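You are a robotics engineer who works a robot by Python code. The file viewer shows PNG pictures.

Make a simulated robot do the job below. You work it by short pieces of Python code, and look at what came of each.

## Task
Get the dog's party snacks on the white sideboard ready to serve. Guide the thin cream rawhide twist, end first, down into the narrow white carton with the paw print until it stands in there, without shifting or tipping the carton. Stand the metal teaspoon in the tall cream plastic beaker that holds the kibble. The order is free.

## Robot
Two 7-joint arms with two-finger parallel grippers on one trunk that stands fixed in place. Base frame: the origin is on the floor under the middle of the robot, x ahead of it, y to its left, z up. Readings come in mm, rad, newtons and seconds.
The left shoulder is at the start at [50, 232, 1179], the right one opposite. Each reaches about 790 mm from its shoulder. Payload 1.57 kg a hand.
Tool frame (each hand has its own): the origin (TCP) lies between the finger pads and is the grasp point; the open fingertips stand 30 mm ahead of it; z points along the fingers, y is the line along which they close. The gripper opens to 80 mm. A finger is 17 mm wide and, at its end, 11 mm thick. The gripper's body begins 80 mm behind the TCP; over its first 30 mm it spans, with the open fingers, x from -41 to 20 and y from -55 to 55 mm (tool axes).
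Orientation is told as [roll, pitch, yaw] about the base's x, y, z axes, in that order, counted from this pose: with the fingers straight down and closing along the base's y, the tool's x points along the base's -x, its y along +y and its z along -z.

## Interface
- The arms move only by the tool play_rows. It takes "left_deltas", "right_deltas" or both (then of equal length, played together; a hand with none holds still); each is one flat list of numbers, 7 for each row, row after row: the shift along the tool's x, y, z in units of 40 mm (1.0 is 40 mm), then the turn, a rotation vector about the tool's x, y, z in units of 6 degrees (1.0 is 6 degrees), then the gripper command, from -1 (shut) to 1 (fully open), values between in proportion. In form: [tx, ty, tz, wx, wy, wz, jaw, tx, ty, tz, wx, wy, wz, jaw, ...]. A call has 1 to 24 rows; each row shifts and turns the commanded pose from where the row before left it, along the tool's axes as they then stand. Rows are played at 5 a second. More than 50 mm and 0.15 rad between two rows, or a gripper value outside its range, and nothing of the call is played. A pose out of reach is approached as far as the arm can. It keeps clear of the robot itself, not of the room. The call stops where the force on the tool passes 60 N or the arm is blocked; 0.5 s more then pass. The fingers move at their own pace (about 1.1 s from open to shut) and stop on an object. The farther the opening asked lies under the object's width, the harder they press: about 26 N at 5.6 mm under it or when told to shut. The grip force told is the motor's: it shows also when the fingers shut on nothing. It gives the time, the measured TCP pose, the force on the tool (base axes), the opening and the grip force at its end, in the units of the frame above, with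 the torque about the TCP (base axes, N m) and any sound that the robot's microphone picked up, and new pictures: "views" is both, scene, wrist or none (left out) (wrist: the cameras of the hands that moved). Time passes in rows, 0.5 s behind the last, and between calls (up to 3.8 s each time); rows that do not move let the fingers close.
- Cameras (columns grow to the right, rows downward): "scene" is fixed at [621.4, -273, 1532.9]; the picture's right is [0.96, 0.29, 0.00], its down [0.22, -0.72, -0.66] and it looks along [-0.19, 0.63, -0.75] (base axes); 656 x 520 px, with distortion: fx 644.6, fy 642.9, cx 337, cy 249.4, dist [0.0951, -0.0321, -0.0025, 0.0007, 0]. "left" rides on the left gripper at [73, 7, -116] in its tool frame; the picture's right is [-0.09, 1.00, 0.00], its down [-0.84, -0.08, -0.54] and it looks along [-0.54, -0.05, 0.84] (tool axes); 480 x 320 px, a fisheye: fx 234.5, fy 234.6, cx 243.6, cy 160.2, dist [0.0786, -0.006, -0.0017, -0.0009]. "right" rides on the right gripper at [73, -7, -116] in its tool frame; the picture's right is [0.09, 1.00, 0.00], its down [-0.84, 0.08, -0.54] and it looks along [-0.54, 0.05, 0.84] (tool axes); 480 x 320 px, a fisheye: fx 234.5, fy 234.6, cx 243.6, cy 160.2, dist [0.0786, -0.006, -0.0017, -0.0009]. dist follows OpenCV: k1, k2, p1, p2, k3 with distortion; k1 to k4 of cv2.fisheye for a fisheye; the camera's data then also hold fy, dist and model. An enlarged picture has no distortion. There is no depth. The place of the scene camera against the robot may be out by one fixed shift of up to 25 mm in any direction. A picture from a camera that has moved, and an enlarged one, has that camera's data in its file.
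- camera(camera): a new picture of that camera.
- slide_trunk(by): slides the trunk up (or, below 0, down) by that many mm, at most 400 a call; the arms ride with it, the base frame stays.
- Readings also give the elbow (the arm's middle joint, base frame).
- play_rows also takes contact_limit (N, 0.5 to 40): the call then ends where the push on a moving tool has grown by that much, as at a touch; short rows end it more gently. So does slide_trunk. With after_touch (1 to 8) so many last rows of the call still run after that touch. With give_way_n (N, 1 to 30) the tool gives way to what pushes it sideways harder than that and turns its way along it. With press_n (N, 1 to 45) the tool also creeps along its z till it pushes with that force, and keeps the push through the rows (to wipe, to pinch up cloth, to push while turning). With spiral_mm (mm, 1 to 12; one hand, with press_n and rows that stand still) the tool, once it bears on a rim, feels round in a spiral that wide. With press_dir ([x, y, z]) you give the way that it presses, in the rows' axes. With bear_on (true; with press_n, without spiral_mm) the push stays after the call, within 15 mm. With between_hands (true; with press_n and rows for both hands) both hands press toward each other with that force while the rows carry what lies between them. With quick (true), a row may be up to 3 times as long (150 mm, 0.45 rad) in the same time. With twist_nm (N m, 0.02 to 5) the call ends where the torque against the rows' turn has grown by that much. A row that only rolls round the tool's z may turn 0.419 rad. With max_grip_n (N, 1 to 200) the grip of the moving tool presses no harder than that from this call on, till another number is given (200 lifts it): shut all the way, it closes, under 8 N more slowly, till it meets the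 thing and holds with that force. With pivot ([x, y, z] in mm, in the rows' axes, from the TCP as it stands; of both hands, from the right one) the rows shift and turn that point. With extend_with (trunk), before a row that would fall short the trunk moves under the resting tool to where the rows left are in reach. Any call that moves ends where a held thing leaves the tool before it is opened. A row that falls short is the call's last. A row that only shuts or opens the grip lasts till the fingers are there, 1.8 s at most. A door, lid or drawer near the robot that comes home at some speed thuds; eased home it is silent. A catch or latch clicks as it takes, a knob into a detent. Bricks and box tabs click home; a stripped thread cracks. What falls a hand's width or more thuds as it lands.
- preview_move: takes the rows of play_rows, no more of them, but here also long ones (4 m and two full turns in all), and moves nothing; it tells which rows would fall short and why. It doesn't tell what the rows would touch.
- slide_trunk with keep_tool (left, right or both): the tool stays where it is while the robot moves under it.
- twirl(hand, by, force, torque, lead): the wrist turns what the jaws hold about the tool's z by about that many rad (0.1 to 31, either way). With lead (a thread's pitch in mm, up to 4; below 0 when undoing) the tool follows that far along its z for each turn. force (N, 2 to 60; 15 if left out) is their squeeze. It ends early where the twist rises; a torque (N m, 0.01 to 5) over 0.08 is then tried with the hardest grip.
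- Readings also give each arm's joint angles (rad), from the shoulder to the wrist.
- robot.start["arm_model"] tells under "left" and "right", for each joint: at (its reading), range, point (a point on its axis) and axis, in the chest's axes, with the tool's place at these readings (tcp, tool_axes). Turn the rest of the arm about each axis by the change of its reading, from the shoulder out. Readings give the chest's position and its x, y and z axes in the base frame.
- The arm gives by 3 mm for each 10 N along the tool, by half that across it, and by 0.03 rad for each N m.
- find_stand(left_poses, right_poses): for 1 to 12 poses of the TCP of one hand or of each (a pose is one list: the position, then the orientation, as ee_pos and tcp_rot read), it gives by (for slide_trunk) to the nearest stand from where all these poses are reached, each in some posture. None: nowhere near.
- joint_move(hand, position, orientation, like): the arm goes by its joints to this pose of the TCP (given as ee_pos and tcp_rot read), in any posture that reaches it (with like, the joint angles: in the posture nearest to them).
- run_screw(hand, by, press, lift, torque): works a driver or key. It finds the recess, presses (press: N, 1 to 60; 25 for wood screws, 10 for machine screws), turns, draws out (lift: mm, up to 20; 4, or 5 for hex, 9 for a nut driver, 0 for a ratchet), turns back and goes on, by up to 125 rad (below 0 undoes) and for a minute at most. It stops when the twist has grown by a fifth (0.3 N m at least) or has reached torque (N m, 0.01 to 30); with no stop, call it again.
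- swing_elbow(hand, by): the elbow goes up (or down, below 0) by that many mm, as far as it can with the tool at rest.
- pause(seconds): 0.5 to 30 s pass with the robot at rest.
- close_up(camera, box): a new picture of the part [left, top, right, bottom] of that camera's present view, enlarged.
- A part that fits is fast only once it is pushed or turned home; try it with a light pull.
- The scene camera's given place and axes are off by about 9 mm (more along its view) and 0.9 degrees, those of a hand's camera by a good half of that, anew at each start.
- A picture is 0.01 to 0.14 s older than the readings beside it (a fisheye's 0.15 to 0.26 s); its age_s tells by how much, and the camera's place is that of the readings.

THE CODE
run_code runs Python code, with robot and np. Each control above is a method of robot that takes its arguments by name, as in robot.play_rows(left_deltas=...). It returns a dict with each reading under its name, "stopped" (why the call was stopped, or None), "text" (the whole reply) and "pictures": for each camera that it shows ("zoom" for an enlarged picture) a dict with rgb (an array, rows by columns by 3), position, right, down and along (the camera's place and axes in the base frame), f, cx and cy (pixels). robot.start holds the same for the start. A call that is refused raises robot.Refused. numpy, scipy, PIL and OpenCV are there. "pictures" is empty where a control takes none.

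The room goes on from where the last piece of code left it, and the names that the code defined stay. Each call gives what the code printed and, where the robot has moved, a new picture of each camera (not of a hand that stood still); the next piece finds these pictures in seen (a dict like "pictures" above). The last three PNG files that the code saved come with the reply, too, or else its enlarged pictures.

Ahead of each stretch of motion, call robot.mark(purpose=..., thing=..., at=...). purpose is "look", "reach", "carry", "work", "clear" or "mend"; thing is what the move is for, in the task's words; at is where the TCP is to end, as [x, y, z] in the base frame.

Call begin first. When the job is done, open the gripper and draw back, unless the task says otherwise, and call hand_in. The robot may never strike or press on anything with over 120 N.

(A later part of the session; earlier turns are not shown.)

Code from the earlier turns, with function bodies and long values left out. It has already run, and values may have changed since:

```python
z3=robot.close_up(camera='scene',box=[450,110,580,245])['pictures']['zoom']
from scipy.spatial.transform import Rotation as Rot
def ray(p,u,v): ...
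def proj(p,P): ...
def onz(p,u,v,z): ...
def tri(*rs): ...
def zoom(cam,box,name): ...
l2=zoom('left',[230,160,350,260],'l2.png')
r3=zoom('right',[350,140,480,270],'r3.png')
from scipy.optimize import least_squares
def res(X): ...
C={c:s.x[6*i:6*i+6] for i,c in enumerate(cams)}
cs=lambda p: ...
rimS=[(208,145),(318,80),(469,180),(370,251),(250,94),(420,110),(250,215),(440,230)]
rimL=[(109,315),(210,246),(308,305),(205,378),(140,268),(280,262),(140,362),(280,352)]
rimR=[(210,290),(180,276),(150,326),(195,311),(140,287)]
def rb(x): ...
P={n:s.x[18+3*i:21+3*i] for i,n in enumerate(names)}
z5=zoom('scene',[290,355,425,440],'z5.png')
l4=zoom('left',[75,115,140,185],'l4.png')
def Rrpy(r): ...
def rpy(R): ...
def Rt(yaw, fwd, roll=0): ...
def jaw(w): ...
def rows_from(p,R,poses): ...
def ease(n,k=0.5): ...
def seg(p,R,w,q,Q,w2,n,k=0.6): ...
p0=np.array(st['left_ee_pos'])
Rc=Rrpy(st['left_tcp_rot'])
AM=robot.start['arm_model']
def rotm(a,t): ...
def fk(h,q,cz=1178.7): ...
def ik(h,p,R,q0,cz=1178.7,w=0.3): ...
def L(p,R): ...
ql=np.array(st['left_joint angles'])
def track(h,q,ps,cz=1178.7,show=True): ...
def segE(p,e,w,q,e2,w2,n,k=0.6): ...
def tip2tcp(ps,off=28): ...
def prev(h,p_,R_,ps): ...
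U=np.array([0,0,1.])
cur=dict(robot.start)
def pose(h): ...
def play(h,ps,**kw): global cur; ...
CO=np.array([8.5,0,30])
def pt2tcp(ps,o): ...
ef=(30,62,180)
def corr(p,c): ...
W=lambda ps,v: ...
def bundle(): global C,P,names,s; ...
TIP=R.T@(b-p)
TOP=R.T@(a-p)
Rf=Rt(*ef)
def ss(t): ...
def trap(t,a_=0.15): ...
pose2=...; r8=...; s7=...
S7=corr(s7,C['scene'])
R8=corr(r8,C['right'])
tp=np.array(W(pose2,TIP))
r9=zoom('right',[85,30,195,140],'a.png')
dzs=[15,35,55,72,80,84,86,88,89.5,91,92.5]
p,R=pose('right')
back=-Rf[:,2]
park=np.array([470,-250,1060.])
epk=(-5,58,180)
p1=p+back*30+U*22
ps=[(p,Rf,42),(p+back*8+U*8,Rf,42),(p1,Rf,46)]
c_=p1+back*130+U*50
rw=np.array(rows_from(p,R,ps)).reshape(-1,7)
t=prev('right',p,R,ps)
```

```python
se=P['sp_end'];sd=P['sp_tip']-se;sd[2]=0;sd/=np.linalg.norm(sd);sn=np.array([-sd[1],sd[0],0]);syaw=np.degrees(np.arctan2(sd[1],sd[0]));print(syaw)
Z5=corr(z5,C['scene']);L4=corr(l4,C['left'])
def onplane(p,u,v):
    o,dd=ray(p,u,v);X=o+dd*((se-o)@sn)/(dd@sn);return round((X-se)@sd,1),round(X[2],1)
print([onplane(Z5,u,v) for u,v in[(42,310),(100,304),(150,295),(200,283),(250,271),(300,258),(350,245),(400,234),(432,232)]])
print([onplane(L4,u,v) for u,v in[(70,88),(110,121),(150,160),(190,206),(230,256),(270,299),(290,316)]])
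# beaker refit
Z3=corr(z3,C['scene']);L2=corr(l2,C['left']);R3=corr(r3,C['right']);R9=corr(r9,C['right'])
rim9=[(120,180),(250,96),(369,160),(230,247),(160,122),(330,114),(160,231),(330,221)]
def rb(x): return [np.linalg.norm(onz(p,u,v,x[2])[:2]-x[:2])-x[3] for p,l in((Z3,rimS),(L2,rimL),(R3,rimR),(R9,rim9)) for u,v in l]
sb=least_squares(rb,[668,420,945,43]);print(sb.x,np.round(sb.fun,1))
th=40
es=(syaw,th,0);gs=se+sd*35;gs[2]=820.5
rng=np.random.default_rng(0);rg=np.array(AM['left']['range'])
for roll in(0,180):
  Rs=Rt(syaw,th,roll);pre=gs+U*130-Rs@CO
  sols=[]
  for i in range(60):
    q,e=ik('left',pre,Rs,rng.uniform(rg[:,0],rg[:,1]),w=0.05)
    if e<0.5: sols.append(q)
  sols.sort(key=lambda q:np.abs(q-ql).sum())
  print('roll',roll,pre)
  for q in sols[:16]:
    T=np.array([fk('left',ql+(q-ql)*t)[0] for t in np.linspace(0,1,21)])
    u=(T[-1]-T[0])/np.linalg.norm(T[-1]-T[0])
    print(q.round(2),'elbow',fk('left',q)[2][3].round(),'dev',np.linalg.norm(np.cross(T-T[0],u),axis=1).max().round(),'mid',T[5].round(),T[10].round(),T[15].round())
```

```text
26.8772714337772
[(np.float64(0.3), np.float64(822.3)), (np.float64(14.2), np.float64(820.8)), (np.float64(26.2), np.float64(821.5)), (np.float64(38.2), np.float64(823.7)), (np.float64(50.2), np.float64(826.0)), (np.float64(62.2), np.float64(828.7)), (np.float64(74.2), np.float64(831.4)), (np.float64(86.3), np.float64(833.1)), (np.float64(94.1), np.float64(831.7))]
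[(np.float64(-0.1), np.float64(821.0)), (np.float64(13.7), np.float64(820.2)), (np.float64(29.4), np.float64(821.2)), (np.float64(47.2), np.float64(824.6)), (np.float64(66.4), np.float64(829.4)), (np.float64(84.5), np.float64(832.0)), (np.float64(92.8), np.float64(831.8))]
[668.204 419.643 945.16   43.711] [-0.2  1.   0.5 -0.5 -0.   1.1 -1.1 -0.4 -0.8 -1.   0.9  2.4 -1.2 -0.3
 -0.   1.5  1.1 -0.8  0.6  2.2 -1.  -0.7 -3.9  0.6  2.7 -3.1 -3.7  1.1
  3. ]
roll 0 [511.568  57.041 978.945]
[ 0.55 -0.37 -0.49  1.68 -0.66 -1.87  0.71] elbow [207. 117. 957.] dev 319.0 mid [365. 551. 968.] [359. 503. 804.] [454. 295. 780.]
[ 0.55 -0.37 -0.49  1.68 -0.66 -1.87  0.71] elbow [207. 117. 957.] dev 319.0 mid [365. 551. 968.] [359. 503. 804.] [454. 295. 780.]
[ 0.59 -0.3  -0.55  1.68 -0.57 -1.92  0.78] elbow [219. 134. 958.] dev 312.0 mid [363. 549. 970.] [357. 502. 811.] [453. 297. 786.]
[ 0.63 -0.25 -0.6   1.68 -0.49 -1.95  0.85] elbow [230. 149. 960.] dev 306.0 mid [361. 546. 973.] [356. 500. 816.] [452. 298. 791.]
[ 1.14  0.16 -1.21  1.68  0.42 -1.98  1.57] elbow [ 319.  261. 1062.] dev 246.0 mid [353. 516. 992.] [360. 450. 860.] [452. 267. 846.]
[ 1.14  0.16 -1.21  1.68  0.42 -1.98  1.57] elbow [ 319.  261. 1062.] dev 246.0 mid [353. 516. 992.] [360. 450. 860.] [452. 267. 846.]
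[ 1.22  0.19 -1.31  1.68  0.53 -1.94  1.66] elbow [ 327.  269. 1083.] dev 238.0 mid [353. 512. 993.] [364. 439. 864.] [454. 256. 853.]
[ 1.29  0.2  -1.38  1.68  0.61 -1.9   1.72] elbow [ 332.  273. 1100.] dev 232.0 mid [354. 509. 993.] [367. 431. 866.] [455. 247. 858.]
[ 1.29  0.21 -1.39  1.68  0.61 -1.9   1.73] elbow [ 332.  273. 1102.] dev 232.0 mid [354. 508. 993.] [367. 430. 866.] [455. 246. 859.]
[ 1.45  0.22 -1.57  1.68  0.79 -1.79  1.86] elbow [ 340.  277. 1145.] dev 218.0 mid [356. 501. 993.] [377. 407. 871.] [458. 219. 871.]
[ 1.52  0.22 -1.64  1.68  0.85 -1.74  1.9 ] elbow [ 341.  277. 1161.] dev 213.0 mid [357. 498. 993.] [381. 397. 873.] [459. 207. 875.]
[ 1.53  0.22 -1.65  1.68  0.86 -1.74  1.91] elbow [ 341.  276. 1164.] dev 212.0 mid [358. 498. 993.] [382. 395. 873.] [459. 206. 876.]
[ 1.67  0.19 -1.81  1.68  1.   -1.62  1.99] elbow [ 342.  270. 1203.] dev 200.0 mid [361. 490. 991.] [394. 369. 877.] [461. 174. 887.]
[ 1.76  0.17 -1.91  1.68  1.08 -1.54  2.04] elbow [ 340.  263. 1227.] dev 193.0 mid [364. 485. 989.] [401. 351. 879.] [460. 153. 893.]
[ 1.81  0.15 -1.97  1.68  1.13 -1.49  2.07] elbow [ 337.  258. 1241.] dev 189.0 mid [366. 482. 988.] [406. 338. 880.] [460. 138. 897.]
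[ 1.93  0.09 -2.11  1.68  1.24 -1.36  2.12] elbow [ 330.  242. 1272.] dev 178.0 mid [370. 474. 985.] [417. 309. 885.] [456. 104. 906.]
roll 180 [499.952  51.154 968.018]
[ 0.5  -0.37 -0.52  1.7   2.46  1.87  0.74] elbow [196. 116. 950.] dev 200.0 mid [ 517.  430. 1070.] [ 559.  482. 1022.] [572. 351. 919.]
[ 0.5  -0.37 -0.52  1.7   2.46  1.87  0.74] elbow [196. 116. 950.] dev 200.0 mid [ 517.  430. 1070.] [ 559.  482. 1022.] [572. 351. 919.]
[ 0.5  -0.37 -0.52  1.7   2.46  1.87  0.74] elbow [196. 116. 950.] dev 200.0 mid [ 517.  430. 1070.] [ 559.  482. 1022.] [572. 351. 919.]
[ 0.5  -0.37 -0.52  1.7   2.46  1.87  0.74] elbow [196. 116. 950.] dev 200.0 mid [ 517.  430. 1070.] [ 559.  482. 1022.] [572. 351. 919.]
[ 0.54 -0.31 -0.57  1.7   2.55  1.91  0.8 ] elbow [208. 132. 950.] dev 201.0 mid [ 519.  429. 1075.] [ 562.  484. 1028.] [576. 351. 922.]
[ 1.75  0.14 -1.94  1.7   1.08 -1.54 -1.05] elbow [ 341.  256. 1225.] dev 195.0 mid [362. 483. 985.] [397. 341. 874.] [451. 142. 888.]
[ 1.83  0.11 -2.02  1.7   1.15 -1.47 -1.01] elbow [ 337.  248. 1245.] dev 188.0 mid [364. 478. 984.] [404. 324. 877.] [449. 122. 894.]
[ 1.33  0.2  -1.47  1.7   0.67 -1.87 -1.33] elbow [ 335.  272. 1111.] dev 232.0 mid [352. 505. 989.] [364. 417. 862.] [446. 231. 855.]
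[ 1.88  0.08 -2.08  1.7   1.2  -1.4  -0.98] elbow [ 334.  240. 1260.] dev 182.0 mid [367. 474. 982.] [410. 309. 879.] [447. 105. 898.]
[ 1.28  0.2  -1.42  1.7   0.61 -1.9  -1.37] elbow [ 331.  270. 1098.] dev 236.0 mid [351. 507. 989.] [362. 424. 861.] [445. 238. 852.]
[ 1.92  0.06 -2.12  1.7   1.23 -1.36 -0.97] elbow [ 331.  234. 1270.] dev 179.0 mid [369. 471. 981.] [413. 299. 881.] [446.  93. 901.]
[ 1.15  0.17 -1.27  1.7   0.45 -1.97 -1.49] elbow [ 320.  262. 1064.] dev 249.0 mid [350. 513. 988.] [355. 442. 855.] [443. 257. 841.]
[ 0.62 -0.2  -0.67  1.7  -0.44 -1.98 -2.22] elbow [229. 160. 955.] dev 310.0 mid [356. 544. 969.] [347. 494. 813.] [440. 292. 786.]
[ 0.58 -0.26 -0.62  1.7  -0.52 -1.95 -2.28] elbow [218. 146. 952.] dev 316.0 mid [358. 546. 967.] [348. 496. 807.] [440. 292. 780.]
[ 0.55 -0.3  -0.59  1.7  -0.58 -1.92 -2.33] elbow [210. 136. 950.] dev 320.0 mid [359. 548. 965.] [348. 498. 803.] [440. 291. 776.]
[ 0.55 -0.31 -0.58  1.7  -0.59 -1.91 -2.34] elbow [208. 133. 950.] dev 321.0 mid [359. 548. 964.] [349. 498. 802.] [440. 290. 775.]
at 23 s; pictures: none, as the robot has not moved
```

```python
def evalpath(q0,q1):
    F=[fk('left',q0+(q1-q0)*t) for t in np.linspace(0,1,21)]
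    T=np.array([f_[0] for f_ in F]);v=T[-1]-T[0];tt=np.clip((T-T[0])@v/(v@v),0,1)
    dev=np.linalg.norm(T-T[0]-tt[:,None]*v,axis=1).max()
    sink=min(T[0,2],T[-1,2])-T[:,2].min()
    ln=np.linalg.norm(np.diff(T,axis=0),axis=1).sum()
    rot=sum(Rot.from_matrix(F[i][1].T@F[i+1][1]).magnitude() for i in range(20))
    return dev,sink,ln,rot,T
goals=[]
for roll in(0,180):
 for hh in(80,130,190):
  Rs=Rt(syaw,th,roll);pre=gs+U*hh-Rt(*es)@CO
  for base in([1.3,.2,-1.4,1.7,.6,-1.9,1.7],[1.6,.2,-1.7,1.7,.9,-1.7,1.9],[1.9,.1,-2.1,1.7,1.2,-1.4,2.1],[2.2,-.1,-2.4,1.7,1.5,-1.1,2.2]):
    for flip in(0,1):
        q=np.array(base,float);q[6]-=np.radians(roll)
        if flip: q[4]-=np.pi;q[5]*=-1;q[6]=(q[6]+2*np.pi)%(2*np.pi)-np.pi
        q,e=ik('left',pre,Rs,q)
        if e<.5: goals.append((roll,hh,q))
starts=[('now',ql)]
for pp in([430,200,1080],[450,150,1060],[480,100,1080],[400,200,1130]):
  for rr in([0,0,0],[-0.5,-0.3,0],[-0.8,-0.5,0],[0,-0.3,0.2]):
    ps=seg(p0,Rc,80,np.array(pp,float),Rrpy(rr),30,5);q=track('left',ql,ps,show=False)
    if np.linalg.norm(fk('left',q)[0]-pp)<1: starts.append(((pp,rr),q))
out=[]
for sname,q0 in starts:
    for roll,hh,q in goals:
        dev,sink,ln,rot,T=evalpath(q0,q)
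        out.append((ln+np.linalg.norm(T[0]-p0)+hh+100*rot,sname,roll,hh,q0,q,dev,sink,ln,rot,T))
out.sort(key=lambda o:o[0]);print(len(starts),len(goals))
for o in [o for o in out if o[6]<200 and o[7]<50][:20]:
    print(round(o[0]),o[1:4],o[4].round(2),o[5].round(2),np.round(o[6:10],1),o[10][[5,10,15]].round().tolist())
```

```text
14 48
1101 (([400, 200, 1130], [-0.8, -0.5, 0]), 0, 130) [-0.51  1.78  0.72  2.14  2.3  -0.83  0.31] [ 1.9   0.1  -2.08  1.68  1.22 -1.39  2.11] [107.2  41.9 527.1   2.6] [[424.0, 267.0, 1053.0], [437.0, 135.0, 985.0], [421.0, 10.0, 947.0]]
1103 (([400, 200, 1130], [-0.8, -0.5, 0]), 0, 80) [-0.51  1.78  0.72  2.14  2.3  -0.83  0.31] [ 1.8   0.07 -2.14  1.64  1.13 -1.35  2.17] [115.9  40.  570.5   2.7] [[425.0, 270.0, 1036.0], [432.0, 133.0, 951.0], [411.0, 7.0, 901.0]]
1110 (([400, 200, 1130], [-0.8, -0.5, 0]), 0, 190) [-0.51  1.78  0.72  2.14  2.3  -0.83  0.31] [ 2.01  0.14 -1.99  1.69  1.32 -1.45  2.01] [ 98.3  46.9 483.8   2.5] [[425.0, 266.0, 1071.0], [443.0, 142.0, 1021.0], [433.0, 18.0, 996.0]]
1140 (([400, 200, 1130], [-0.5, -0.3, 0]), 0, 80) [-0.47  2.05  0.74  2.08  2.24 -1.    0.64] [ 1.8   0.07 -2.14  1.64  1.13 -1.35  2.17] [163.7  37.9 615.3   2.6] [[422.0, 330.0, 1048.0], [441.0, 208.0, 940.0], [432.0, 48.0, 898.0]]
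1143 (([400, 200, 1130], [-0.5, -0.3, 0]), 0, 130) [-0.47  2.05  0.74  2.08  2.24 -1.    0.64] [ 1.9   0.1  -2.08  1.68  1.22 -1.39  2.11] [151.2  38.9 575.5   2.5] [[421.0, 325.0, 1064.0], [446.0, 208.0, 975.0], [442.0, 50.0, 944.0]]
1147 (([400, 200, 1130], [-0.8, -0.5, 0]), 180, 80) [-0.51  1.78  0.72  2.14  2.3  -0.83  0.31] [ 1.8   0.07 -2.14  1.64  1.13 -1.35 -0.97] [115.9  40.  570.5   3.1] [[425.0, 270.0, 1036.0], [432.0, 133.0, 951.0], [411.0, 7.0, 901.0]]
1155 (([400, 200, 1130], [-0.8, -0.5, 0]), 180, 130) [-0.51  1.78  0.72  2.14  2.3  -0.83  0.31] [ 1.9   0.1  -2.08  1.68  1.22 -1.39 -1.03] [107.2  42.  527.2   3.1] [[424.0, 267.0, 1053.0], [437.0, 135.0, 985.0], [421.0, 10.0, 946.0]]
1159 (([400, 200, 1130], [-0.5, -0.3, 0]), 0, 190) [-0.47  2.05  0.74  2.08  2.24 -1.    0.64] [ 2.01  0.14 -1.99  1.69  1.32 -1.45  2.01] [136.9  44.3 538.7   2.5] [[421.0, 322.0, 1082.0], [452.0, 213.0, 1012.0], [453.0, 57.0, 996.0]]
1174 (([400, 200, 1130], [-0.8, -0.5, 0]), 180, 190) [-0.51  1.78  0.72  2.14  2.3  -0.83  0.31] [ 2.01  0.14 -1.99  1.69  1.32 -1.45 -1.13] [ 98.3  46.9 483.9   3.2] [[425.0, 266.0, 1071.0], [443.0, 142.0, 1021.0], [433.0, 18.0, 996.0]]
1203 (([400, 200, 1130], [-0.5, -0.3, 0]), 180, 80) [-0.47  2.05  0.74  2.08  2.24 -1.    0.64] [ 1.8   0.07 -2.14  1.64  1.13 -1.35 -0.97] [163.7  38.  615.4   3.2] [[422.0, 330.0, 1048.0], [441.0, 208.0, 940.0], [432.0, 48.0, 898.0]]
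1214 (([400, 200, 1130], [-0.5, -0.3, 0]), 180, 130) [-0.47  2.05  0.74  2.08  2.24 -1.    0.64] [ 1.9   0.1  -2.08  1.68  1.22 -1.39 -1.03] [151.2  39.  575.6   3.2] [[421.0, 325.0, 1064.0], [446.0, 208.0, 975.0], [442.0, 50.0, 944.0]]
1239 (([400, 200, 1130], [-0.5, -0.3, 0]), 180, 190) [-0.47  2.05  0.74  2.08  2.24 -1.    0.64] [ 2.01  0.14 -1.99  1.69  1.32 -1.45 -1.13] [137.   44.3 538.8   3.3] [[421.0, 322.0, 1082.0], [452.0, 213.0, 1012.0], [453.0, 57.0, 996.0]]
1303 (([400, 200, 1130], [-0.5, -0.3, 0]), 0, 190) [-0.47  2.05  0.74  2.08  2.24 -1.    0.64] [ 2.28 -0.04 -2.31  1.69  1.6  -1.12  2.05] [133.2  46.5 638.    2.9] [[429.0, 302.0, 1090.0], [454.0, 140.0, 1045.0], [414.0, -24.0, 1012.0]]
1309 (([400, 200, 1130], [-0.5, -0.3, 0]), 0, 130) [-0.47  2.05  0.74  2.08  2.24 -1.    0.64] [ 2.16 -0.1  -2.39  1.68  1.49 -1.06  2.19] [148.9  45.  694.4   3. ] [[429.0, 303.0, 1070.0], [449.0, 128.0, 1007.0], [399.0, -35.0, 961.0]]
1314 (([400, 200, 1130], [-0.5, -0.3, 0]), 0, 80) [-0.47  2.05  0.74  2.08  2.24 -1.    0.64] [ 2.05 -0.15 -2.45  1.64  1.4  -1.02  2.29] [159.4  45.5 741.4   3.1] [[430.0, 306.0, 1052.0], [443.0, 123.0, 969.0], [386.0, -39.0, 913.0]]
1359 (([400, 200, 1130], [-0.5, -0.3, 0]), 180, 80) [-0.47  2.05  0.74  2.08  2.24 -1.    0.64] [ 2.05 -0.15 -2.45  1.64  1.4  -1.02 -0.86] [159.4  45.6 741.4   3.5] [[430.0, 307.0, 1052.0], [443.0, 123.0, 969.0], [386.0, -39.0, 913.0]]
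1362 (([400, 200, 1130], [-0.5, -0.3, 0]), 180, 130) [-0.47  2.05  0.74  2.08  2.24 -1.    0.64] [ 2.16 -0.1  -2.39  1.68  1.49 -1.06 -0.96] [149.   45.  694.4   3.5] [[429.0, 303.0, 1070.0], [449.0, 128.0, 1007.0], [399.0, -35.0, 961.0]]
1365 (([400, 200, 1130], [-0.5, -0.3, 0]), 180, 190) [-0.47  2.05  0.74  2.08  2.24 -1.    0.64] [ 2.28 -0.04 -2.31  1.69  1.6  -1.12 -1.09] [133.3  46.5 638.    3.5] [[429.0, 302.0, 1090.0], [454.0, 140.0, 1045.0], [414.0, -24.0, 1012.0]]
1408 (([400, 200, 1130], [0, -0.3, 0.2]), 0, 130) [-0.39  2.5   0.73  2.07  2.08 -1.16  1.21] [ 2.16 -0.1  -2.39  1.68  1.49 -1.06  2.19] [191.6  38.2 774.6   3.2] [[414.0, 387.0, 1106.0], [459.0, 238.0, 996.0], [434.0, 17.0, 960.0]]
1413 (([400, 200, 1130], [0, -0.3, 0.2]), 0, 190) [-0.39  2.5   0.73  2.07  2.08 -1.16  1.21] [ 2.28 -0.04 -2.31  1.69  1.6  -1.12  2.05] [184.5  38.3 726.8   3.1] [[413.0, 383.0, 1124.0], [463.0, 247.0, 1035.0], [448.0, 29.0, 1014.0]]
at 23 s; pictures: none, as the robot has not moved
```

```python
gs=se+sd*45;gs[2]=820.2;es=(syaw,40,0);Rs=Rt(*es)
BK=np.array([668.2,420,945.2])
eb=(48,50,-180)
pre=gs+U*130-Rs@CO
qg,e=ik('left',pre,Rs,np.array([1.85,.12,-2.02,1.68,1.17,-1.44,2.1]));print(qg,e)
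fb=BK+U*115
ps=segE(gs+U*130,es,0,gs,es,0,2)+segE(gs,es,0,gs+U*100,es,0,1)+segE(gs+U*100,es,0,fb,eb,0,8)+segE(fb,eb,0,BK-U*5,eb,0,3)
track('left',qg,pt2tcp(ps,CO))
p,R=pose('left')
via=np.array([405,195,1125.]);Rv=Rrpy([-0.8,-0.5,0])
ps=seg(p,R,80,via,Rv,28,10,0.6)
print(prev('left',p,R,ps));qv=track('left',np.array(cur['left_joint angles']),ps,show=False);print(qv,evalpath(qv,qg)[:4])
print([fk('left',qv+(qg-qv)*t)[2][3].round() for t in np.linspace(0,1,7)])
```

```text
[ 1.853  0.138 -2.028  1.655  1.167 -1.424  2.061] 3.5492711126083785e-05
   [ 1.72  0.1  -2.11  1.6   1.06 -1.36  2.14] 0.0 [ 343.  244. 1214.]
   [ 1.58  0.05 -2.18  1.49  0.95 -1.29  2.2 ] 0.0 [ 345.  230. 1171.]
   [ 1.79  0.12 -2.05  1.64  1.11 -1.4   2.1 ] 0.0 [ 340.  251. 1232.]
   [ 1.79  0.21 -2.03  1.67  1.08 -1.43  2.3 ] 0.0 [ 337.  276. 1233.]
   [ 1.77  0.34 -1.97  1.7   1.02 -1.48  2.61] 0.0 [ 330.  313. 1226.]
   [ 1.72  0.48 -1.87  1.7   0.94 -1.53  2.96] 0.0 [ 318.  352. 1213.]
   [ 1.15  0.53 -1.06  1.67  0.41 -1.84  2.97] 0.0 [ 294.  366. 1081.]
   [ 0.88  0.28 -0.46  1.59 -0.12 -1.84  2.97] 0.0 [ 280.  306. 1010.]
   [ 0.88 -0.11  0.11  1.47 -0.67 -1.59  2.97] 0.0 [ 288.  201. 1006.]
   [ 1.11 -0.37  0.69  1.4  -1.   -1.26  2.97] 18.5 [ 307.  137. 1069.]
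   [ 1.29 -0.37  0.98  1.35 -1.03 -1.13  2.97] 42.5 [ 322.  141. 1110.]
   [ 1.23 -0.37  1.    1.35 -0.99 -1.07  2.97] 43.7 [ 318.  141. 1094.]
   [ 1.17 -0.37  1.08  1.31 -0.95 -0.95  2.97] 44.8 [ 312.  142. 1078.]
   [ 1.78 -0.37  2.29  1.31 -1.76 -0.14  2.97] 20.7 [ 326.  139. 1225.]
every row is in reach
[-0.554  1.806  0.729  2.131  2.306 -0.793  0.296] (np.float64(118.9512963421273), np.float64(46.482262293146846), np.float64(525.2688866541083), 2.5458232915130767)
[array([ 106.,  516., 1240.]), array([  68.,  527., 1169.]), array([  93.,  511., 1090.]), array([ 169.,  469., 1048.]), array([ 261.,  407., 1068.]), array([ 325.,  333., 1146.]), array([ 335.,  255., 1252.])]
at 23 s; pictures: scene
```

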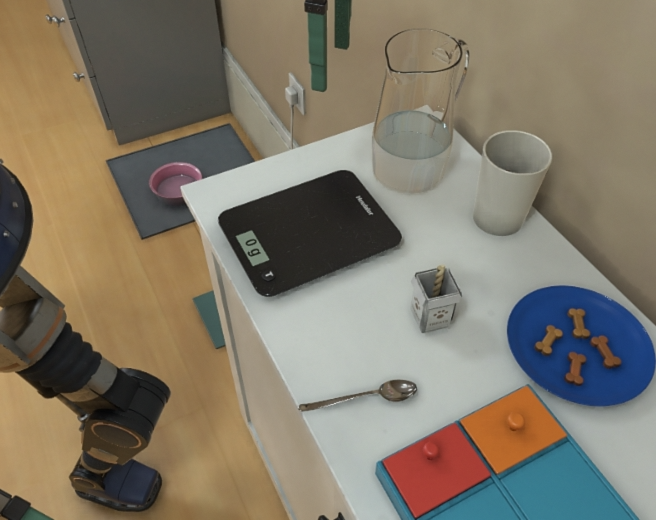

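```python
eb=(48,50,180)
ps=segE(gs+U*130,es,0,gs,es,0,2)+segE(gs,es,0,gs+U*100,es,0,1)+segE(gs+U*100,es,0,fb,eb,0,8)+segE(fb,eb,0,BK-U*5,eb,0,3)
track('left',qg,pt2tcp(ps,CO))
print()
eb=(35,50,180)
ps=segE(gs+U*130,es,0,gs,es,0,2)+segE(gs,es,0,gs+U*100,es,0,1)+segE(gs+U*100,es,0,fb,eb,0,8)+segE(fb,eb,0,BK-U*5,eb,0,3)
track('left',qg,pt2tcp(ps,CO));
```

```text
[ 1.72  0.1  -2.11  1.6   1.06 -1.36  2.14] 0.0 [ 343.  244. 1214.]
   [ 1.58  0.05 -2.18  1.49  0.95 -1.29  2.2 ] 0.0 [ 345.  230. 1171.]
   [ 1.79  0.12 -2.05  1.64  1.11 -1.4   2.1 ] 0.0 [ 340.  251. 1232.]
   [ 1.84  0.17 -2.09  1.65  1.13 -1.37  1.85] 0.0 [ 336.  265. 1246.]
   [ 1.91  0.23 -2.16  1.66  1.16 -1.33  1.46] 0.0 [ 328.  284. 1264.]
   [ 1.98  0.3  -2.24  1.64  1.19 -1.27  0.96] 0.0 [ 317.  304. 1282.]
   [ 2.05  0.36 -2.33  1.6   1.22 -1.21  0.4 ] 0.0 [ 305.  323. 1296.]
   [ 2.1   0.41 -2.42  1.53  1.25 -1.15 -0.18] 0.0 [ 295.  338. 1306.]
   [ 2.13  0.45 -2.49  1.43  1.28 -1.09 -0.72] 0.0 [ 288.  349. 1309.]
   [ 2.14  0.47 -2.53  1.33  1.32 -1.06 -1.18] 0.0 [ 285.  355. 1308.]
   [ 2.12  0.49 -2.54  1.24  1.33 -1.04 -1.48] 0.0 [ 285.  360. 1304.]
   [ 2.05  0.49 -2.54  1.25  1.27 -1.02 -1.41] 0.0 [ 293.  361. 1288.]
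   [ 1.94  0.48 -2.54  1.23  1.19 -0.98 -1.31] 0.0 [ 304.  358. 1261.]
   [ 1.86  0.47 -2.54  1.19  1.14 -0.95 -1.25] 0.0 [ 312.  355. 1240.]

   [ 1.72  0.1  -2.11  1.6   1.06 -1.36  2.14] 0.0 [ 343.  244. 1214.]
   [ 1.58  0.05 -2.18  1.49  0.95 -1.29  2.2 ] 0.0 [ 345.  230. 1171.]
   [ 1.79  0.12 -2.05  1.64  1.11 -1.4   2.1 ] 0.0 [ 340.  251. 1232.]
   [ 1.84  0.18 -2.1   1.66  1.12 -1.36  1.84] 0.0 [ 335.  267. 1246.]
   [ 1.92  0.25 -2.17  1.68  1.14 -1.3   1.44] 0.0 [ 326.  289. 1266.]
   [ 2.01  0.33 -2.26  1.69  1.15 -1.21  0.93] 0.0 [ 313.  313. 1286.]
   [ 2.09  0.4  -2.38  1.68  1.17 -1.11  0.36] 0.0 [ 297.  335. 1304.]
   [ 2.17  0.46 -2.49  1.63  1.19 -1.01 -0.23] 0.0 [ 281.  353. 1316.]
   [ 2.2   0.54 -2.54  1.55  1.2  -0.95 -0.8 ] 0.0 [ 270.  373. 1317.]
   [ 2.19  0.6  -2.54  1.46  1.21 -0.92 -1.29] 0.0 [ 262.  389. 1311.]
   [ 2.19  0.63 -2.54  1.39  1.22 -0.89 -1.61] 0.0 [ 259.  397. 1307.]
   [ 2.11  0.63 -2.54  1.4   1.14 -0.86 -1.52] 0.0 [ 267.  398. 1291.]
   [ 2.    0.62 -2.54  1.38  1.03 -0.82 -1.4 ] 0.0 [ 280.  395. 1266.]
   [ 1.91  0.61 -2.54  1.34  0.96 -0.8  -1.32] 0.0 [ 289.  391. 1247.]
at 23 s; pictures: none, as the robot has not moved
```

```python
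robot.mark(purpose='reach',thing='metal teaspoon',at=[float(x) for x in gs-Rs@CO])
p,R=pose('left')
r=play('left',seg(p,R,80,via,Rv,28,9,0.5))
qv=np.array(cur['left_joint angles']);ev=evalpath(qv,qg);print(ev[:4])
if r['stopped'] is None and ev[0]<170:
    try:
        r=robot.joint_move(hand='left',position=[float(x) for x in pre],orientation=[float(x) for x in rpy(Rs)],like=[float(x) for x in qg]);cur.update(r);print(r['text'])
    except robot.Refused as ex: print('refused',ex)
```

```text
None {'time': 25.2, 'left_ee_pos': [404.7, 193.3, 1125.6], 'left_tcp_rot': [-0.8, -0.501, 0.005], 'left_force': [-0.1, -0.1, -0.2], 'left_moment': [-0.01, -0.01, 0.01], 'left_grip_width': 28.6, 'left_gripper_force': 0.1, 'left_joint angles': [-0.541, 1.812, 0.71, 2.138, 2.304, -0.778, 0.302], 'left_elbow': [105.4, 517.2, 1242.7], "left joints allow a turn about the tool's z of": [3.316, -3.142], 'chest position': [0.2, 0.9, 1180.2]}
(np.float64(118.00560812391842), np.float64(46.56742379124273), np.float64(522.2895103092284), 2.539490279374142)
time: 30.3
left_ee_pos: [520.5, 61.6, 978.3]
left_tcp_rot: [0.0, -0.695, 0.468]
left_force: [0.4, 0.1, 0.4]
left_moment: [0.02, 0.04, -0.02]
left_grip_width: 28.6
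left_gripper_force: 0.0
left_joint angles: [1.806, 0.161, -1.972, 1.655, 1.127, -1.47, 2.037]
left_elbow: [336.7, 261.8, 1239.2]
right_ee_pos: [467.5, -249.9, 1062.5]
right_tcp_rot: [-0.007, 1.012, 3.052]
right_force: [0.1, 1.0, 0.7]
right_moment: [0.05, 0.02, -0.02]
right_grip_width: 79.6
right_gripper_force: 0.0
right_joint angles: [1.576, 1.192, -1.597, 2.431, -2.588, 1.353, 1.454]
right_elbow: [177.1, -496.8, 1180.2]
trunk travel left (down, up): [-348.0, 95.0]
chest position: [0.9, -0.4, 1179.4]
chest axes: [[1.0, 0.0, 0.0], [0.0, 1.0, 0.0], [0.0, 0.0, 1.0]]
at 30 s; pictures: scene, left
```

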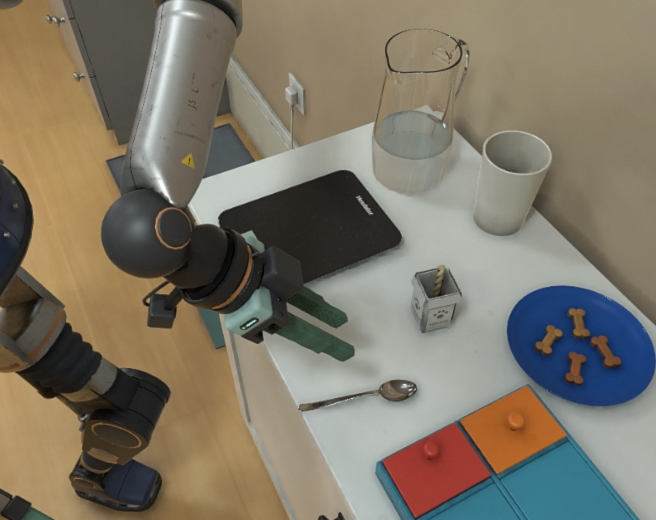

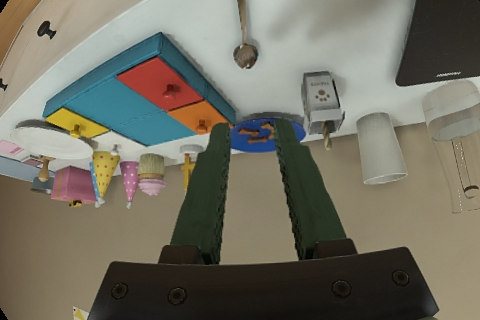

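```python
pose3=pose('left')
l5=zoom('left',[195,0,295,90],'a.png');l5['Rt']=pose3[1]
l6=zoom('left',[285,60,415,195],'b.png');l6['Rt']=pose3[1]
L5=corr(l5,C['left']);L6=corr(l6,C['left'])
print(proj(L5,[P['sp_neck'],P['sp_tip'],se+sd*60+U*7]),l5['f']/np.linalg.norm(P['sp_neck']-l5['position']))
print(proj(L6,[P['paw'],P['cb']]))
```

```text
[[238.217 259.272]
 [250.329 379.801]
 [230.867 118.717]] 3.623393420740882
[[113.756 157.427]
 [ 60.552  99.251]]
at 30 s; pictures: a.png, b.png
```

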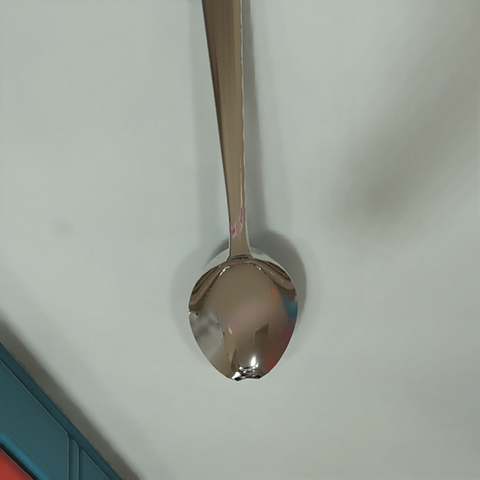

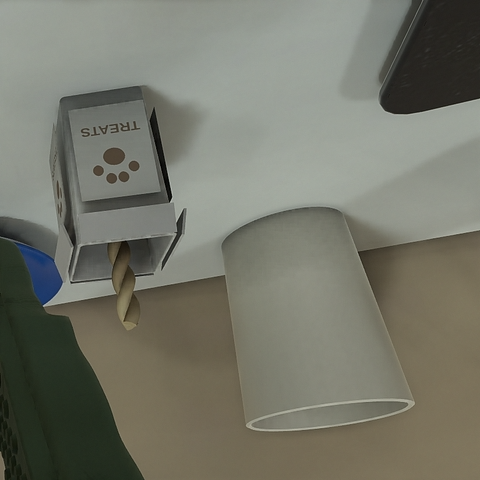

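```python
p,R=pose('left')
r=play('left',pt2tcp(segE(p+R@CO,es,28,gs+U*12,es,28,6,0.7),CO))
p,R=pose('left');print(p+R@CO)
r=play('left',pt2tcp(segE(p+R@CO,es,28,gs,es,28,3,0.3),CO),contact_limit=4)
p,R=pose('left');print('corner',p+R@CO,gs,(p+R@CO-gs)@sn)
if abs((p+R@CO)[2]-820.2)<1.5:
    r=robot.play_rows(left_deltas=[0,0,0,0,0,0,-1],max_grip_n=20);cur.update(r);print({k:r[k] for k in r if k.startswith('left')})
pose4=pose('left')
l7=zoom('left',[190,70,310,190],'a.png');zoom('scene',[290,340,425,440],'b.png');
```

```text
None {'time': 32.0, 'left_ee_pos': [520.2, 60.6, 860.3], 'left_tcp_rot': [0.0, -0.704, 0.471], 'left_force': [0.1, 0.1, -0.9], 'left_moment': [0.01, -0.03, 0.02], 'left_grip_width': 28.6, 'left_gripper_force': 0.1, 'left_joint angles': [1.567, 0.079, -2.117, 1.513, 0.923, -1.351, 2.164], 'left_elbow': [347.2, 239.5, 1166.1], "left joints allow a turn about the tool's z of": [5.236, -1.745], 'chest position': [0.9, -0.5, 1179.8]}
[531.73   66.471 831.93 ]
None {'time': 33.0, 'left_ee_pos': [521.4, 61.6, 848.7], 'left_tcp_rot': [0.001, -0.694, 0.47], 'left_force': [0.5, -0.6, -0.1], 'left_moment': [-0.03, -0.03, 0.01], 'left_grip_width': 28.6, 'left_gripper_force': 0.0, 'left_joint angles': [1.543, 0.077, -2.122, 1.494, 0.911, -1.335, 2.161], 'left_elbow': [344.8, 236.0, 1161.9], "left joints allow a turn about the tool's z of": [5.236, -1.745], 'chest position': [0.9, -0.4, 1179.8]}
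corner [532.669  67.358 820.202] [531.88   67.336 820.2  ] -0.337138801128318
{'left_ee_pos': [521.3, 61.4, 848.6], 'left_tcp_rot': [0.001, -0.694, 0.47], 'left_force': [0.2, 0.7, -0.4], 'left_mean force': [-0.1, -0.23, -0.02], 'left_moment': [-0.01, 0.01, 0.0], 'left_grip_width': 6.6, 'left_gripper_force': 14.7, 'left_joint angles': [1.543, 0.077, -2.122, 1.494, 0.911, -1.335, 2.161], 'left_elbow': [344.8, 236.0, 1161.9], "left joints allow a turn about the tool's z of": [5.236, -1.745]}
at 34 s; pictures: scene, left, a.png, b.png
```

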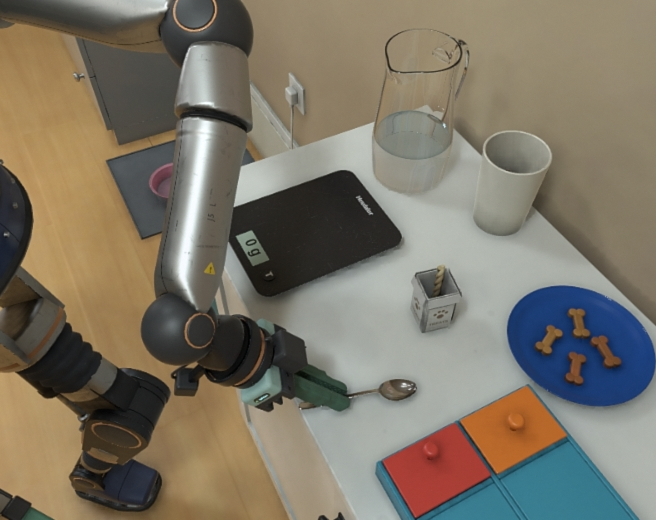

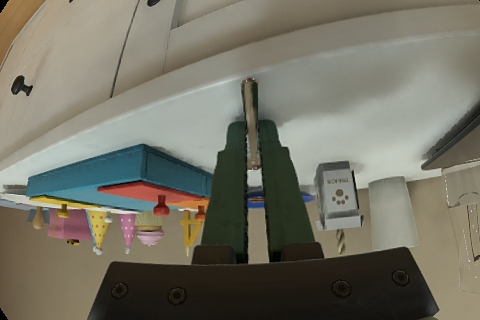

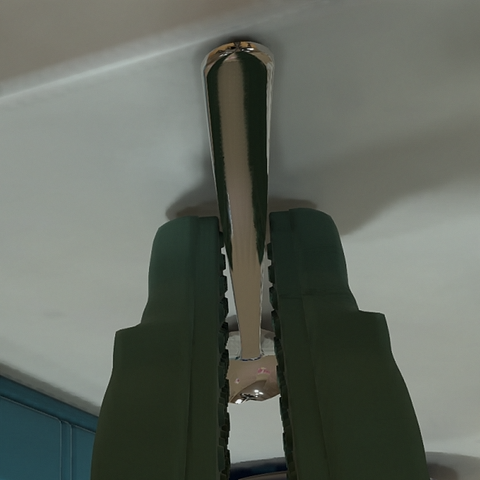

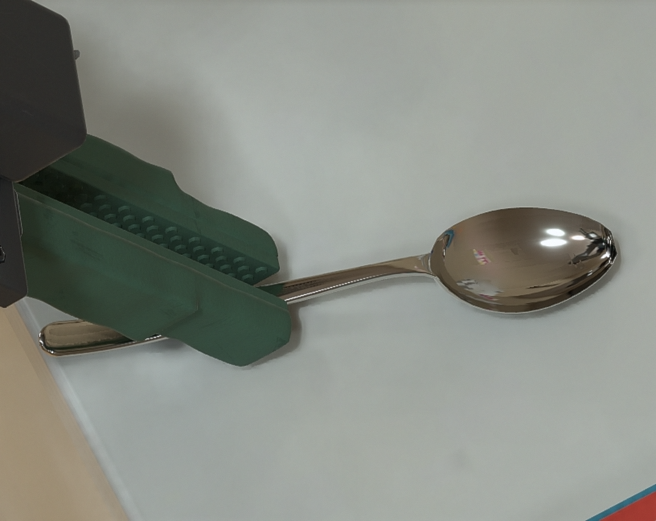

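```python
p,R=pose('left');STIP=R.T@(P['sp_tip']-p);SEND=R.T@(se-p);print(STIP,SEND)
eb=(44,52,180);Rb=Rt(*eb)
f_above=BK+U*22-Rb@STIP+Rb@CO;c1=p+R@CO
N=31;path=[]
for i in range(1,N+1):
    tr=float(trap((i-4)/(N-4)));tz=ss(i/19);txy=ss((i-5)/(N-5))
    path.append((c1+(f_above-c1)*np.array([txy,txy,tz]),Rt(*(np.array(es)+(np.array(eb)-es)*tr)),0))
path=pt2tcp(path,CO)
print(np.array([q+Q@STIP for q,Q,_ in path]).round()[::2])
rw=np.array(rows_from(p,R,path)).reshape(-1,7);mx=np.linalg.norm(rw[:,3:6],axis=1).max()*np.radians(6);print(mx)
t=prev('left',p,R,path[0::2]+[(path[-1][0]-U*k,Rb,0) for k in(40,80,120)]);print(t)
if t.startswith('every') and mx<0.15:
    robot.mark(purpose='carry',thing='metal teaspoon',at=[float(x) for x in path[-1][0]-U*105])
    r=play('left',path[:7])
    if r['stopped'] is None and r['left_grip_width']>5:
        r=play('left',path[7:])
    pose5=pose('left')
    s8=zoom('scene',[440,20,600,200],'a.png');l8=zoom('left',[170,70,330,240],'b.png');l8['Rt']=pose5[1]
```

```text
[-69.481   0.33   84.688] [42.989  0.541  0.261]
[[ 617.  110.  830.]
 [ 617.  110.  845.]
 [ 618.  109.  870.]
 [ 624.  107.  903.]
 [ 635.  107.  938.]
 [ 647.  115.  971.]
 [ 657.  131.  997.]
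 [ 667.  155. 1014.]
 [ 674.  186. 1021.]
 [ 679.  222. 1014.]
 [ 681.  262.  999.]
 [ 681.  303.  986.]
 [ 679.  344.  976.]
 [ 673.  382.  970.]
 [ 669.  410.  967.]
 [ 668.  420.  967.]]
0.12931724921847262
every row is in reach
None {'time': 35.8, 'left_ee_pos': [522.8, 68.2, 924.2], 'left_tcp_rot': [0.127, -0.703, 0.288], 'left_force': [-0.4, -0.1, -0.7], 'left_moment': [0.0, -0.02, -0.02], 'left_grip_width': 6.4, 'left_gripper_force': 23.7, 'left_joint angles': [1.712, 0.129, -2.065, 1.614, 1.03, -1.41, 1.974], 'left_elbow': [343.3, 253.0, 1210.6], "left joints allow a turn about the tool's z of": [5.061, -1.92], 'chest position': [-0.3, -0.2, 1180.2]}
None {'time': 40.9, 'left_ee_pos': [653.6, 402.7, 1073.1], 'left_tcp_rot': [0.001, 0.902, -2.375], 'left_force': [0.9, -0.6, 0.5], 'left_moment': [0.0, 0.01, 0.0], 'left_grip_width': 6.4, 'left_gripper_force': 23.8, 'left_joint angles': [1.95, 0.672, -2.143, 1.283, 1.021, -1.185, -1.593], 'left_elbow': [276.2, 401.1, 1256.2], "left joints allow a turn about the tool's z of": [1.396, -4.887], 'chest position': [-0.6, -1.0, 1179.3]}
at 41 s; pictures: scene, left, a.png, b.png
```

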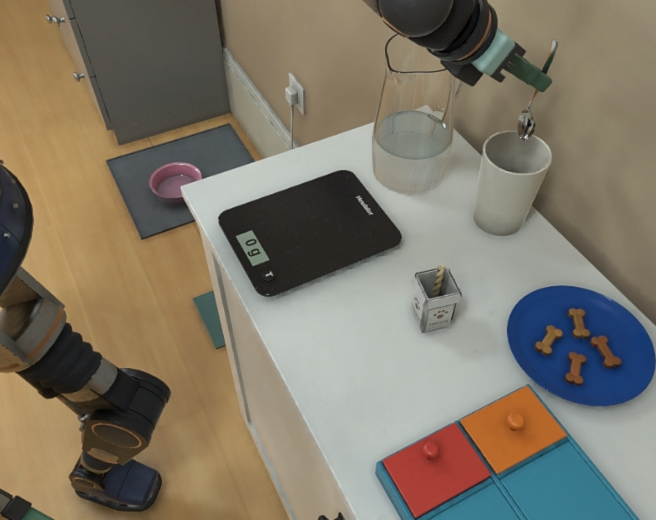

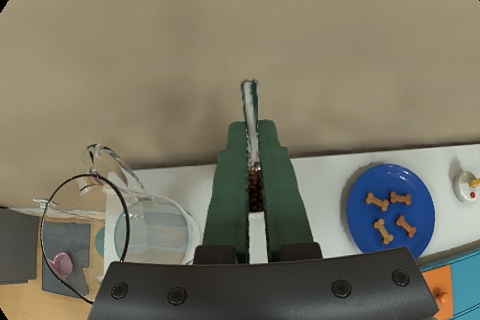

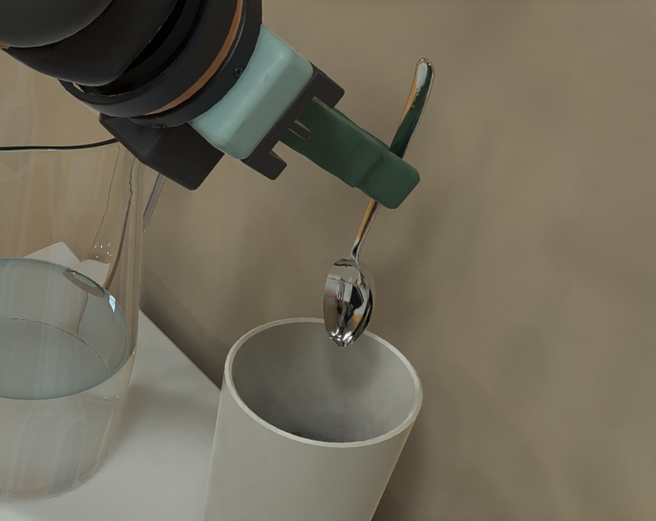

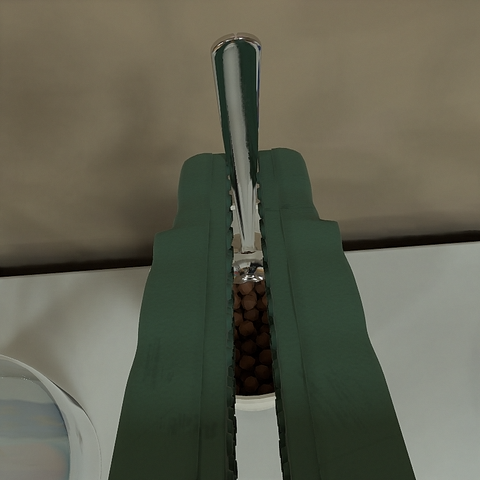

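```python
S8=corr(s8,C['scene']);L8=corr(l8,C['left'])
print(W(pose5,STIP),tri(ray(S8,344,346),ray(L8,251,281)))
print('near rim',onz(L8,255,401,945),np.linalg.norm(onz(L8,255,401,945)-BK))
lv=dict(seen['left']);lv['Rt']=pose5[1];LV=corr(lv,C['left'])
for z in(1015,1030): print([((onz(LV,u,v,z)-pose5[0])@pose5[1][:,1]).round() for u,v in[(128,225),(120,195),(118,255)]],onz(LV,85,238,z))
for k in(80,100,115):
    q=pose5[0]-U*k;print(k,(q+pose5[1]@STIP).round(),[( round(np.linalg.norm((q+pose5[1]@np.array([-8.5,0,z]))[:2]-BK[:2])), round((q+pose5[1]@np.array([-8.5,0,z]))[2])) for z in(30,0,-15,-30)])
zoom('left',[230,150,280,220],'a.png');
```

```text
(np.float64(670.7150130184668), np.float64(418.60749854942645), np.float64(966.0773441249006)) (array([671.268, 420.754, 965.295]), [1.9, 1.9])
near rim [636.338 390.953 945.   ] 43.11590565710854
[np.float64(-112.0), np.float64(-122.0), np.float64(-121.0)] [ 510.911  484.504 1015.   ]
[np.float64(-103.0), np.float64(-112.0), np.float64(-111.0)] [ 519.899  475.367 1030.   ]
80 [671. 419. 886.] [(5, 968), (28, 986), (40, 996), (51, 1005)]
100 [671. 419. 866.] [(5, 948), (28, 966), (40, 976), (51, 985)]
115 [671. 419. 851.] [(5, 933), (28, 951), (40, 961), (51, 970)]
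at 41 s; pictures: a.png
```

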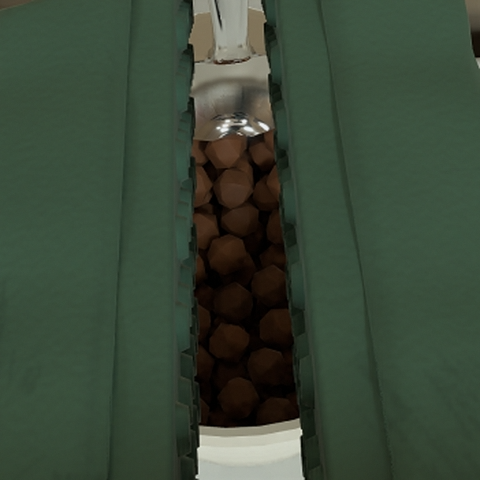

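```python
p,R=pose('left');pb0=p+np.array([-1,1.5,0])
r=play('left',seg(p,R,0,pb0-U*62,Rb,0,4,0.5))
r=play('left',[(pb0-U*k,Rb,0) for k in np.arange(66,121,4.5)],contact_limit=3)
print(W(pose('left'),STIP))
zoom('scene',[440,60,600,240],'a.png');zoom('left',[170,70,330,240],'b.png');
```

```text
None {'time': 42.1, 'left_ee_pos': [653.8, 404.8, 1010.4], 'left_tcp_rot': [-0.004, 0.915, -2.377], 'left_force': [-0.7, -0.1, 0.6], 'left_moment': [-0.05, -0.05, -0.01], 'left_grip_width': 6.4, 'left_gripper_force': 24.3, 'left_joint angles': [1.827, 0.667, -2.164, 1.281, 0.913, -1.126, -1.47], 'left_elbow': [289.0, 402.6, 1228.3], "left joints allow a turn about the tool's z of": [1.571, -5.934], 'chest position': [-0.6, -1.0, 1179.3]}
None {'time': 45.1, 'left_ee_pos': [652.4, 402.6, 954.8], 'left_tcp_rot': [0.001, 0.903, -2.374], 'left_force': [-0.9, 0.4, -0.1], 'left_moment': [0.01, 0.05, 0.02], 'left_grip_width': 6.4, 'left_gripper_force': 24.3, 'left_joint angles': [1.681, 0.654, -2.115, 1.236, 0.82, -1.086, -1.403], 'left_elbow': [292.1, 395.1, 1195.5], "left joints allow a turn about the tool's z of": [1.745, -5.934], 'chest position': [0.1, 0.3, 1180.1]}
(np.float64(669.5761003830696), np.float64(418.5989145454284), np.float64(847.8007600013858))
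at 45 s; pictures: scene, left, a.png, b.png
```

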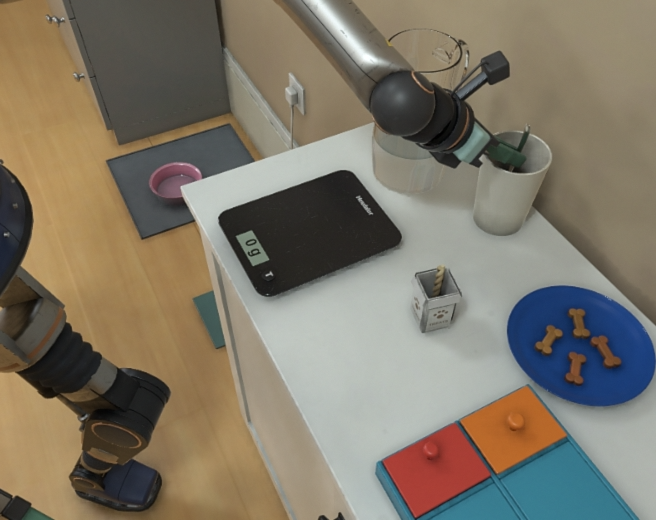

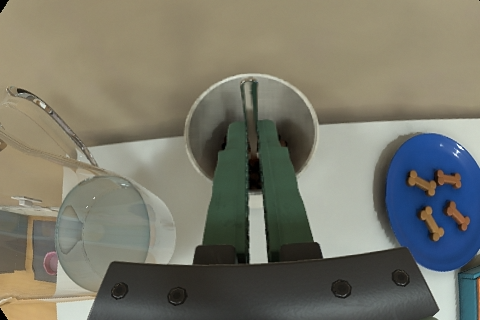

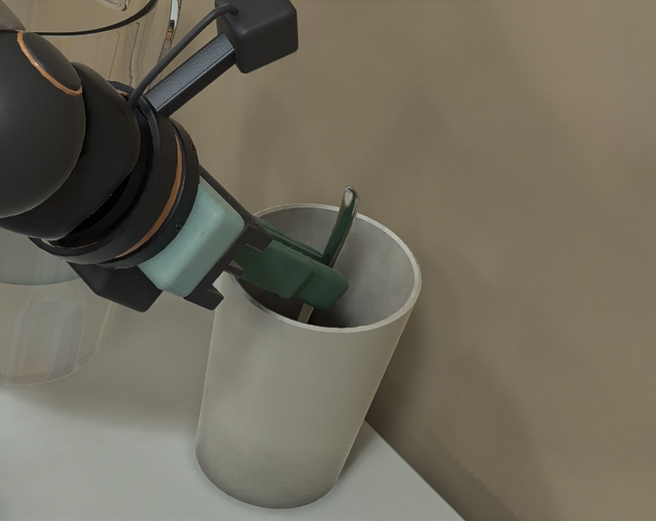

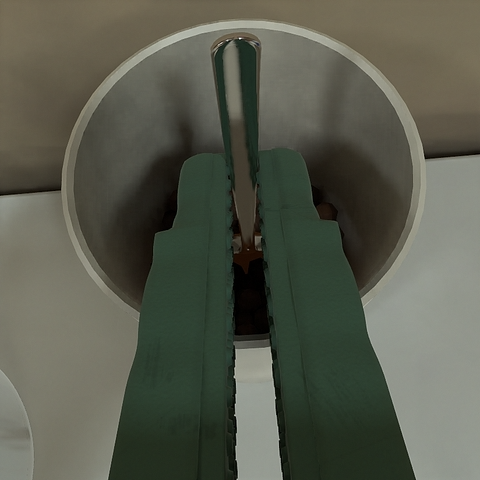

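```python
p,R=pose('left');t0=p+R@STIP
ps=[]
for i in range(1,10):
    tt=min(1,i/7);Q=Rt(44,52-10*tt,180);ps.append((t0-U*(3*i)+np.array([-.7,.7,0])*tt-Q@STIP,Q,0))
def rimclear(q,Q,hw):
    pts_=np.array([q+Q@np.array([-8.5,y,z]) for y in(-hw,0,hw) for z in np.arange(-70,31,2)])
    return np.hypot(np.linalg.norm(pts_[:,:2]-BK[:2],axis=1)-41.5,pts_[:,2]-945.2).min().round(1)
print([rimclear(q,Q,21) for q,Q,_ in ps],rimclear(*ps[-1][:2],28))
t=prev('left',p,R,ps);print(t)
if t.startswith('every'):
    r=play('left',ps,contact_limit=3);print(W(pose('left'),STIP))
zoom('scene',[440,60,600,240],'a.png');zoom('left',[170,70,330,240],'b.png');
```

```text
[np.float64(5.2), np.float64(5.2), np.float64(5.3), np.float64(5.7), np.float64(6.0), np.float64(6.6), np.float64(7.2), np.float64(5.4), np.float64(3.7)] 0.2
every row is in reach
None {'time': 51.4, 'left_ee_pos': [663.6, 417.4, 930.7], 'left_tcp_rot': [0.003, 0.739, -2.371], 'left_force': [-0.4, 0.5, 3.5], 'left_moment': [0.0, -0.03, -0.01], 'left_grip_width': 6.4, 'left_gripper_force': 23.8, 'left_joint angles': [1.607, 0.614, -2.042, 0.997, 1.058, -0.99, -1.67], 'left_elbow': [299.9, 387.3, 1181.5], "left joints allow a turn about the tool's z of": [1.396, -5.76], 'chest position': [-0.0, 0.3, 1180.1]}
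(np.float64(668.0853752256374), np.float64(420.9405829158537), np.float64(821.3054538243181))
at 52 s; pictures: scene, left, a.png, b.png
```

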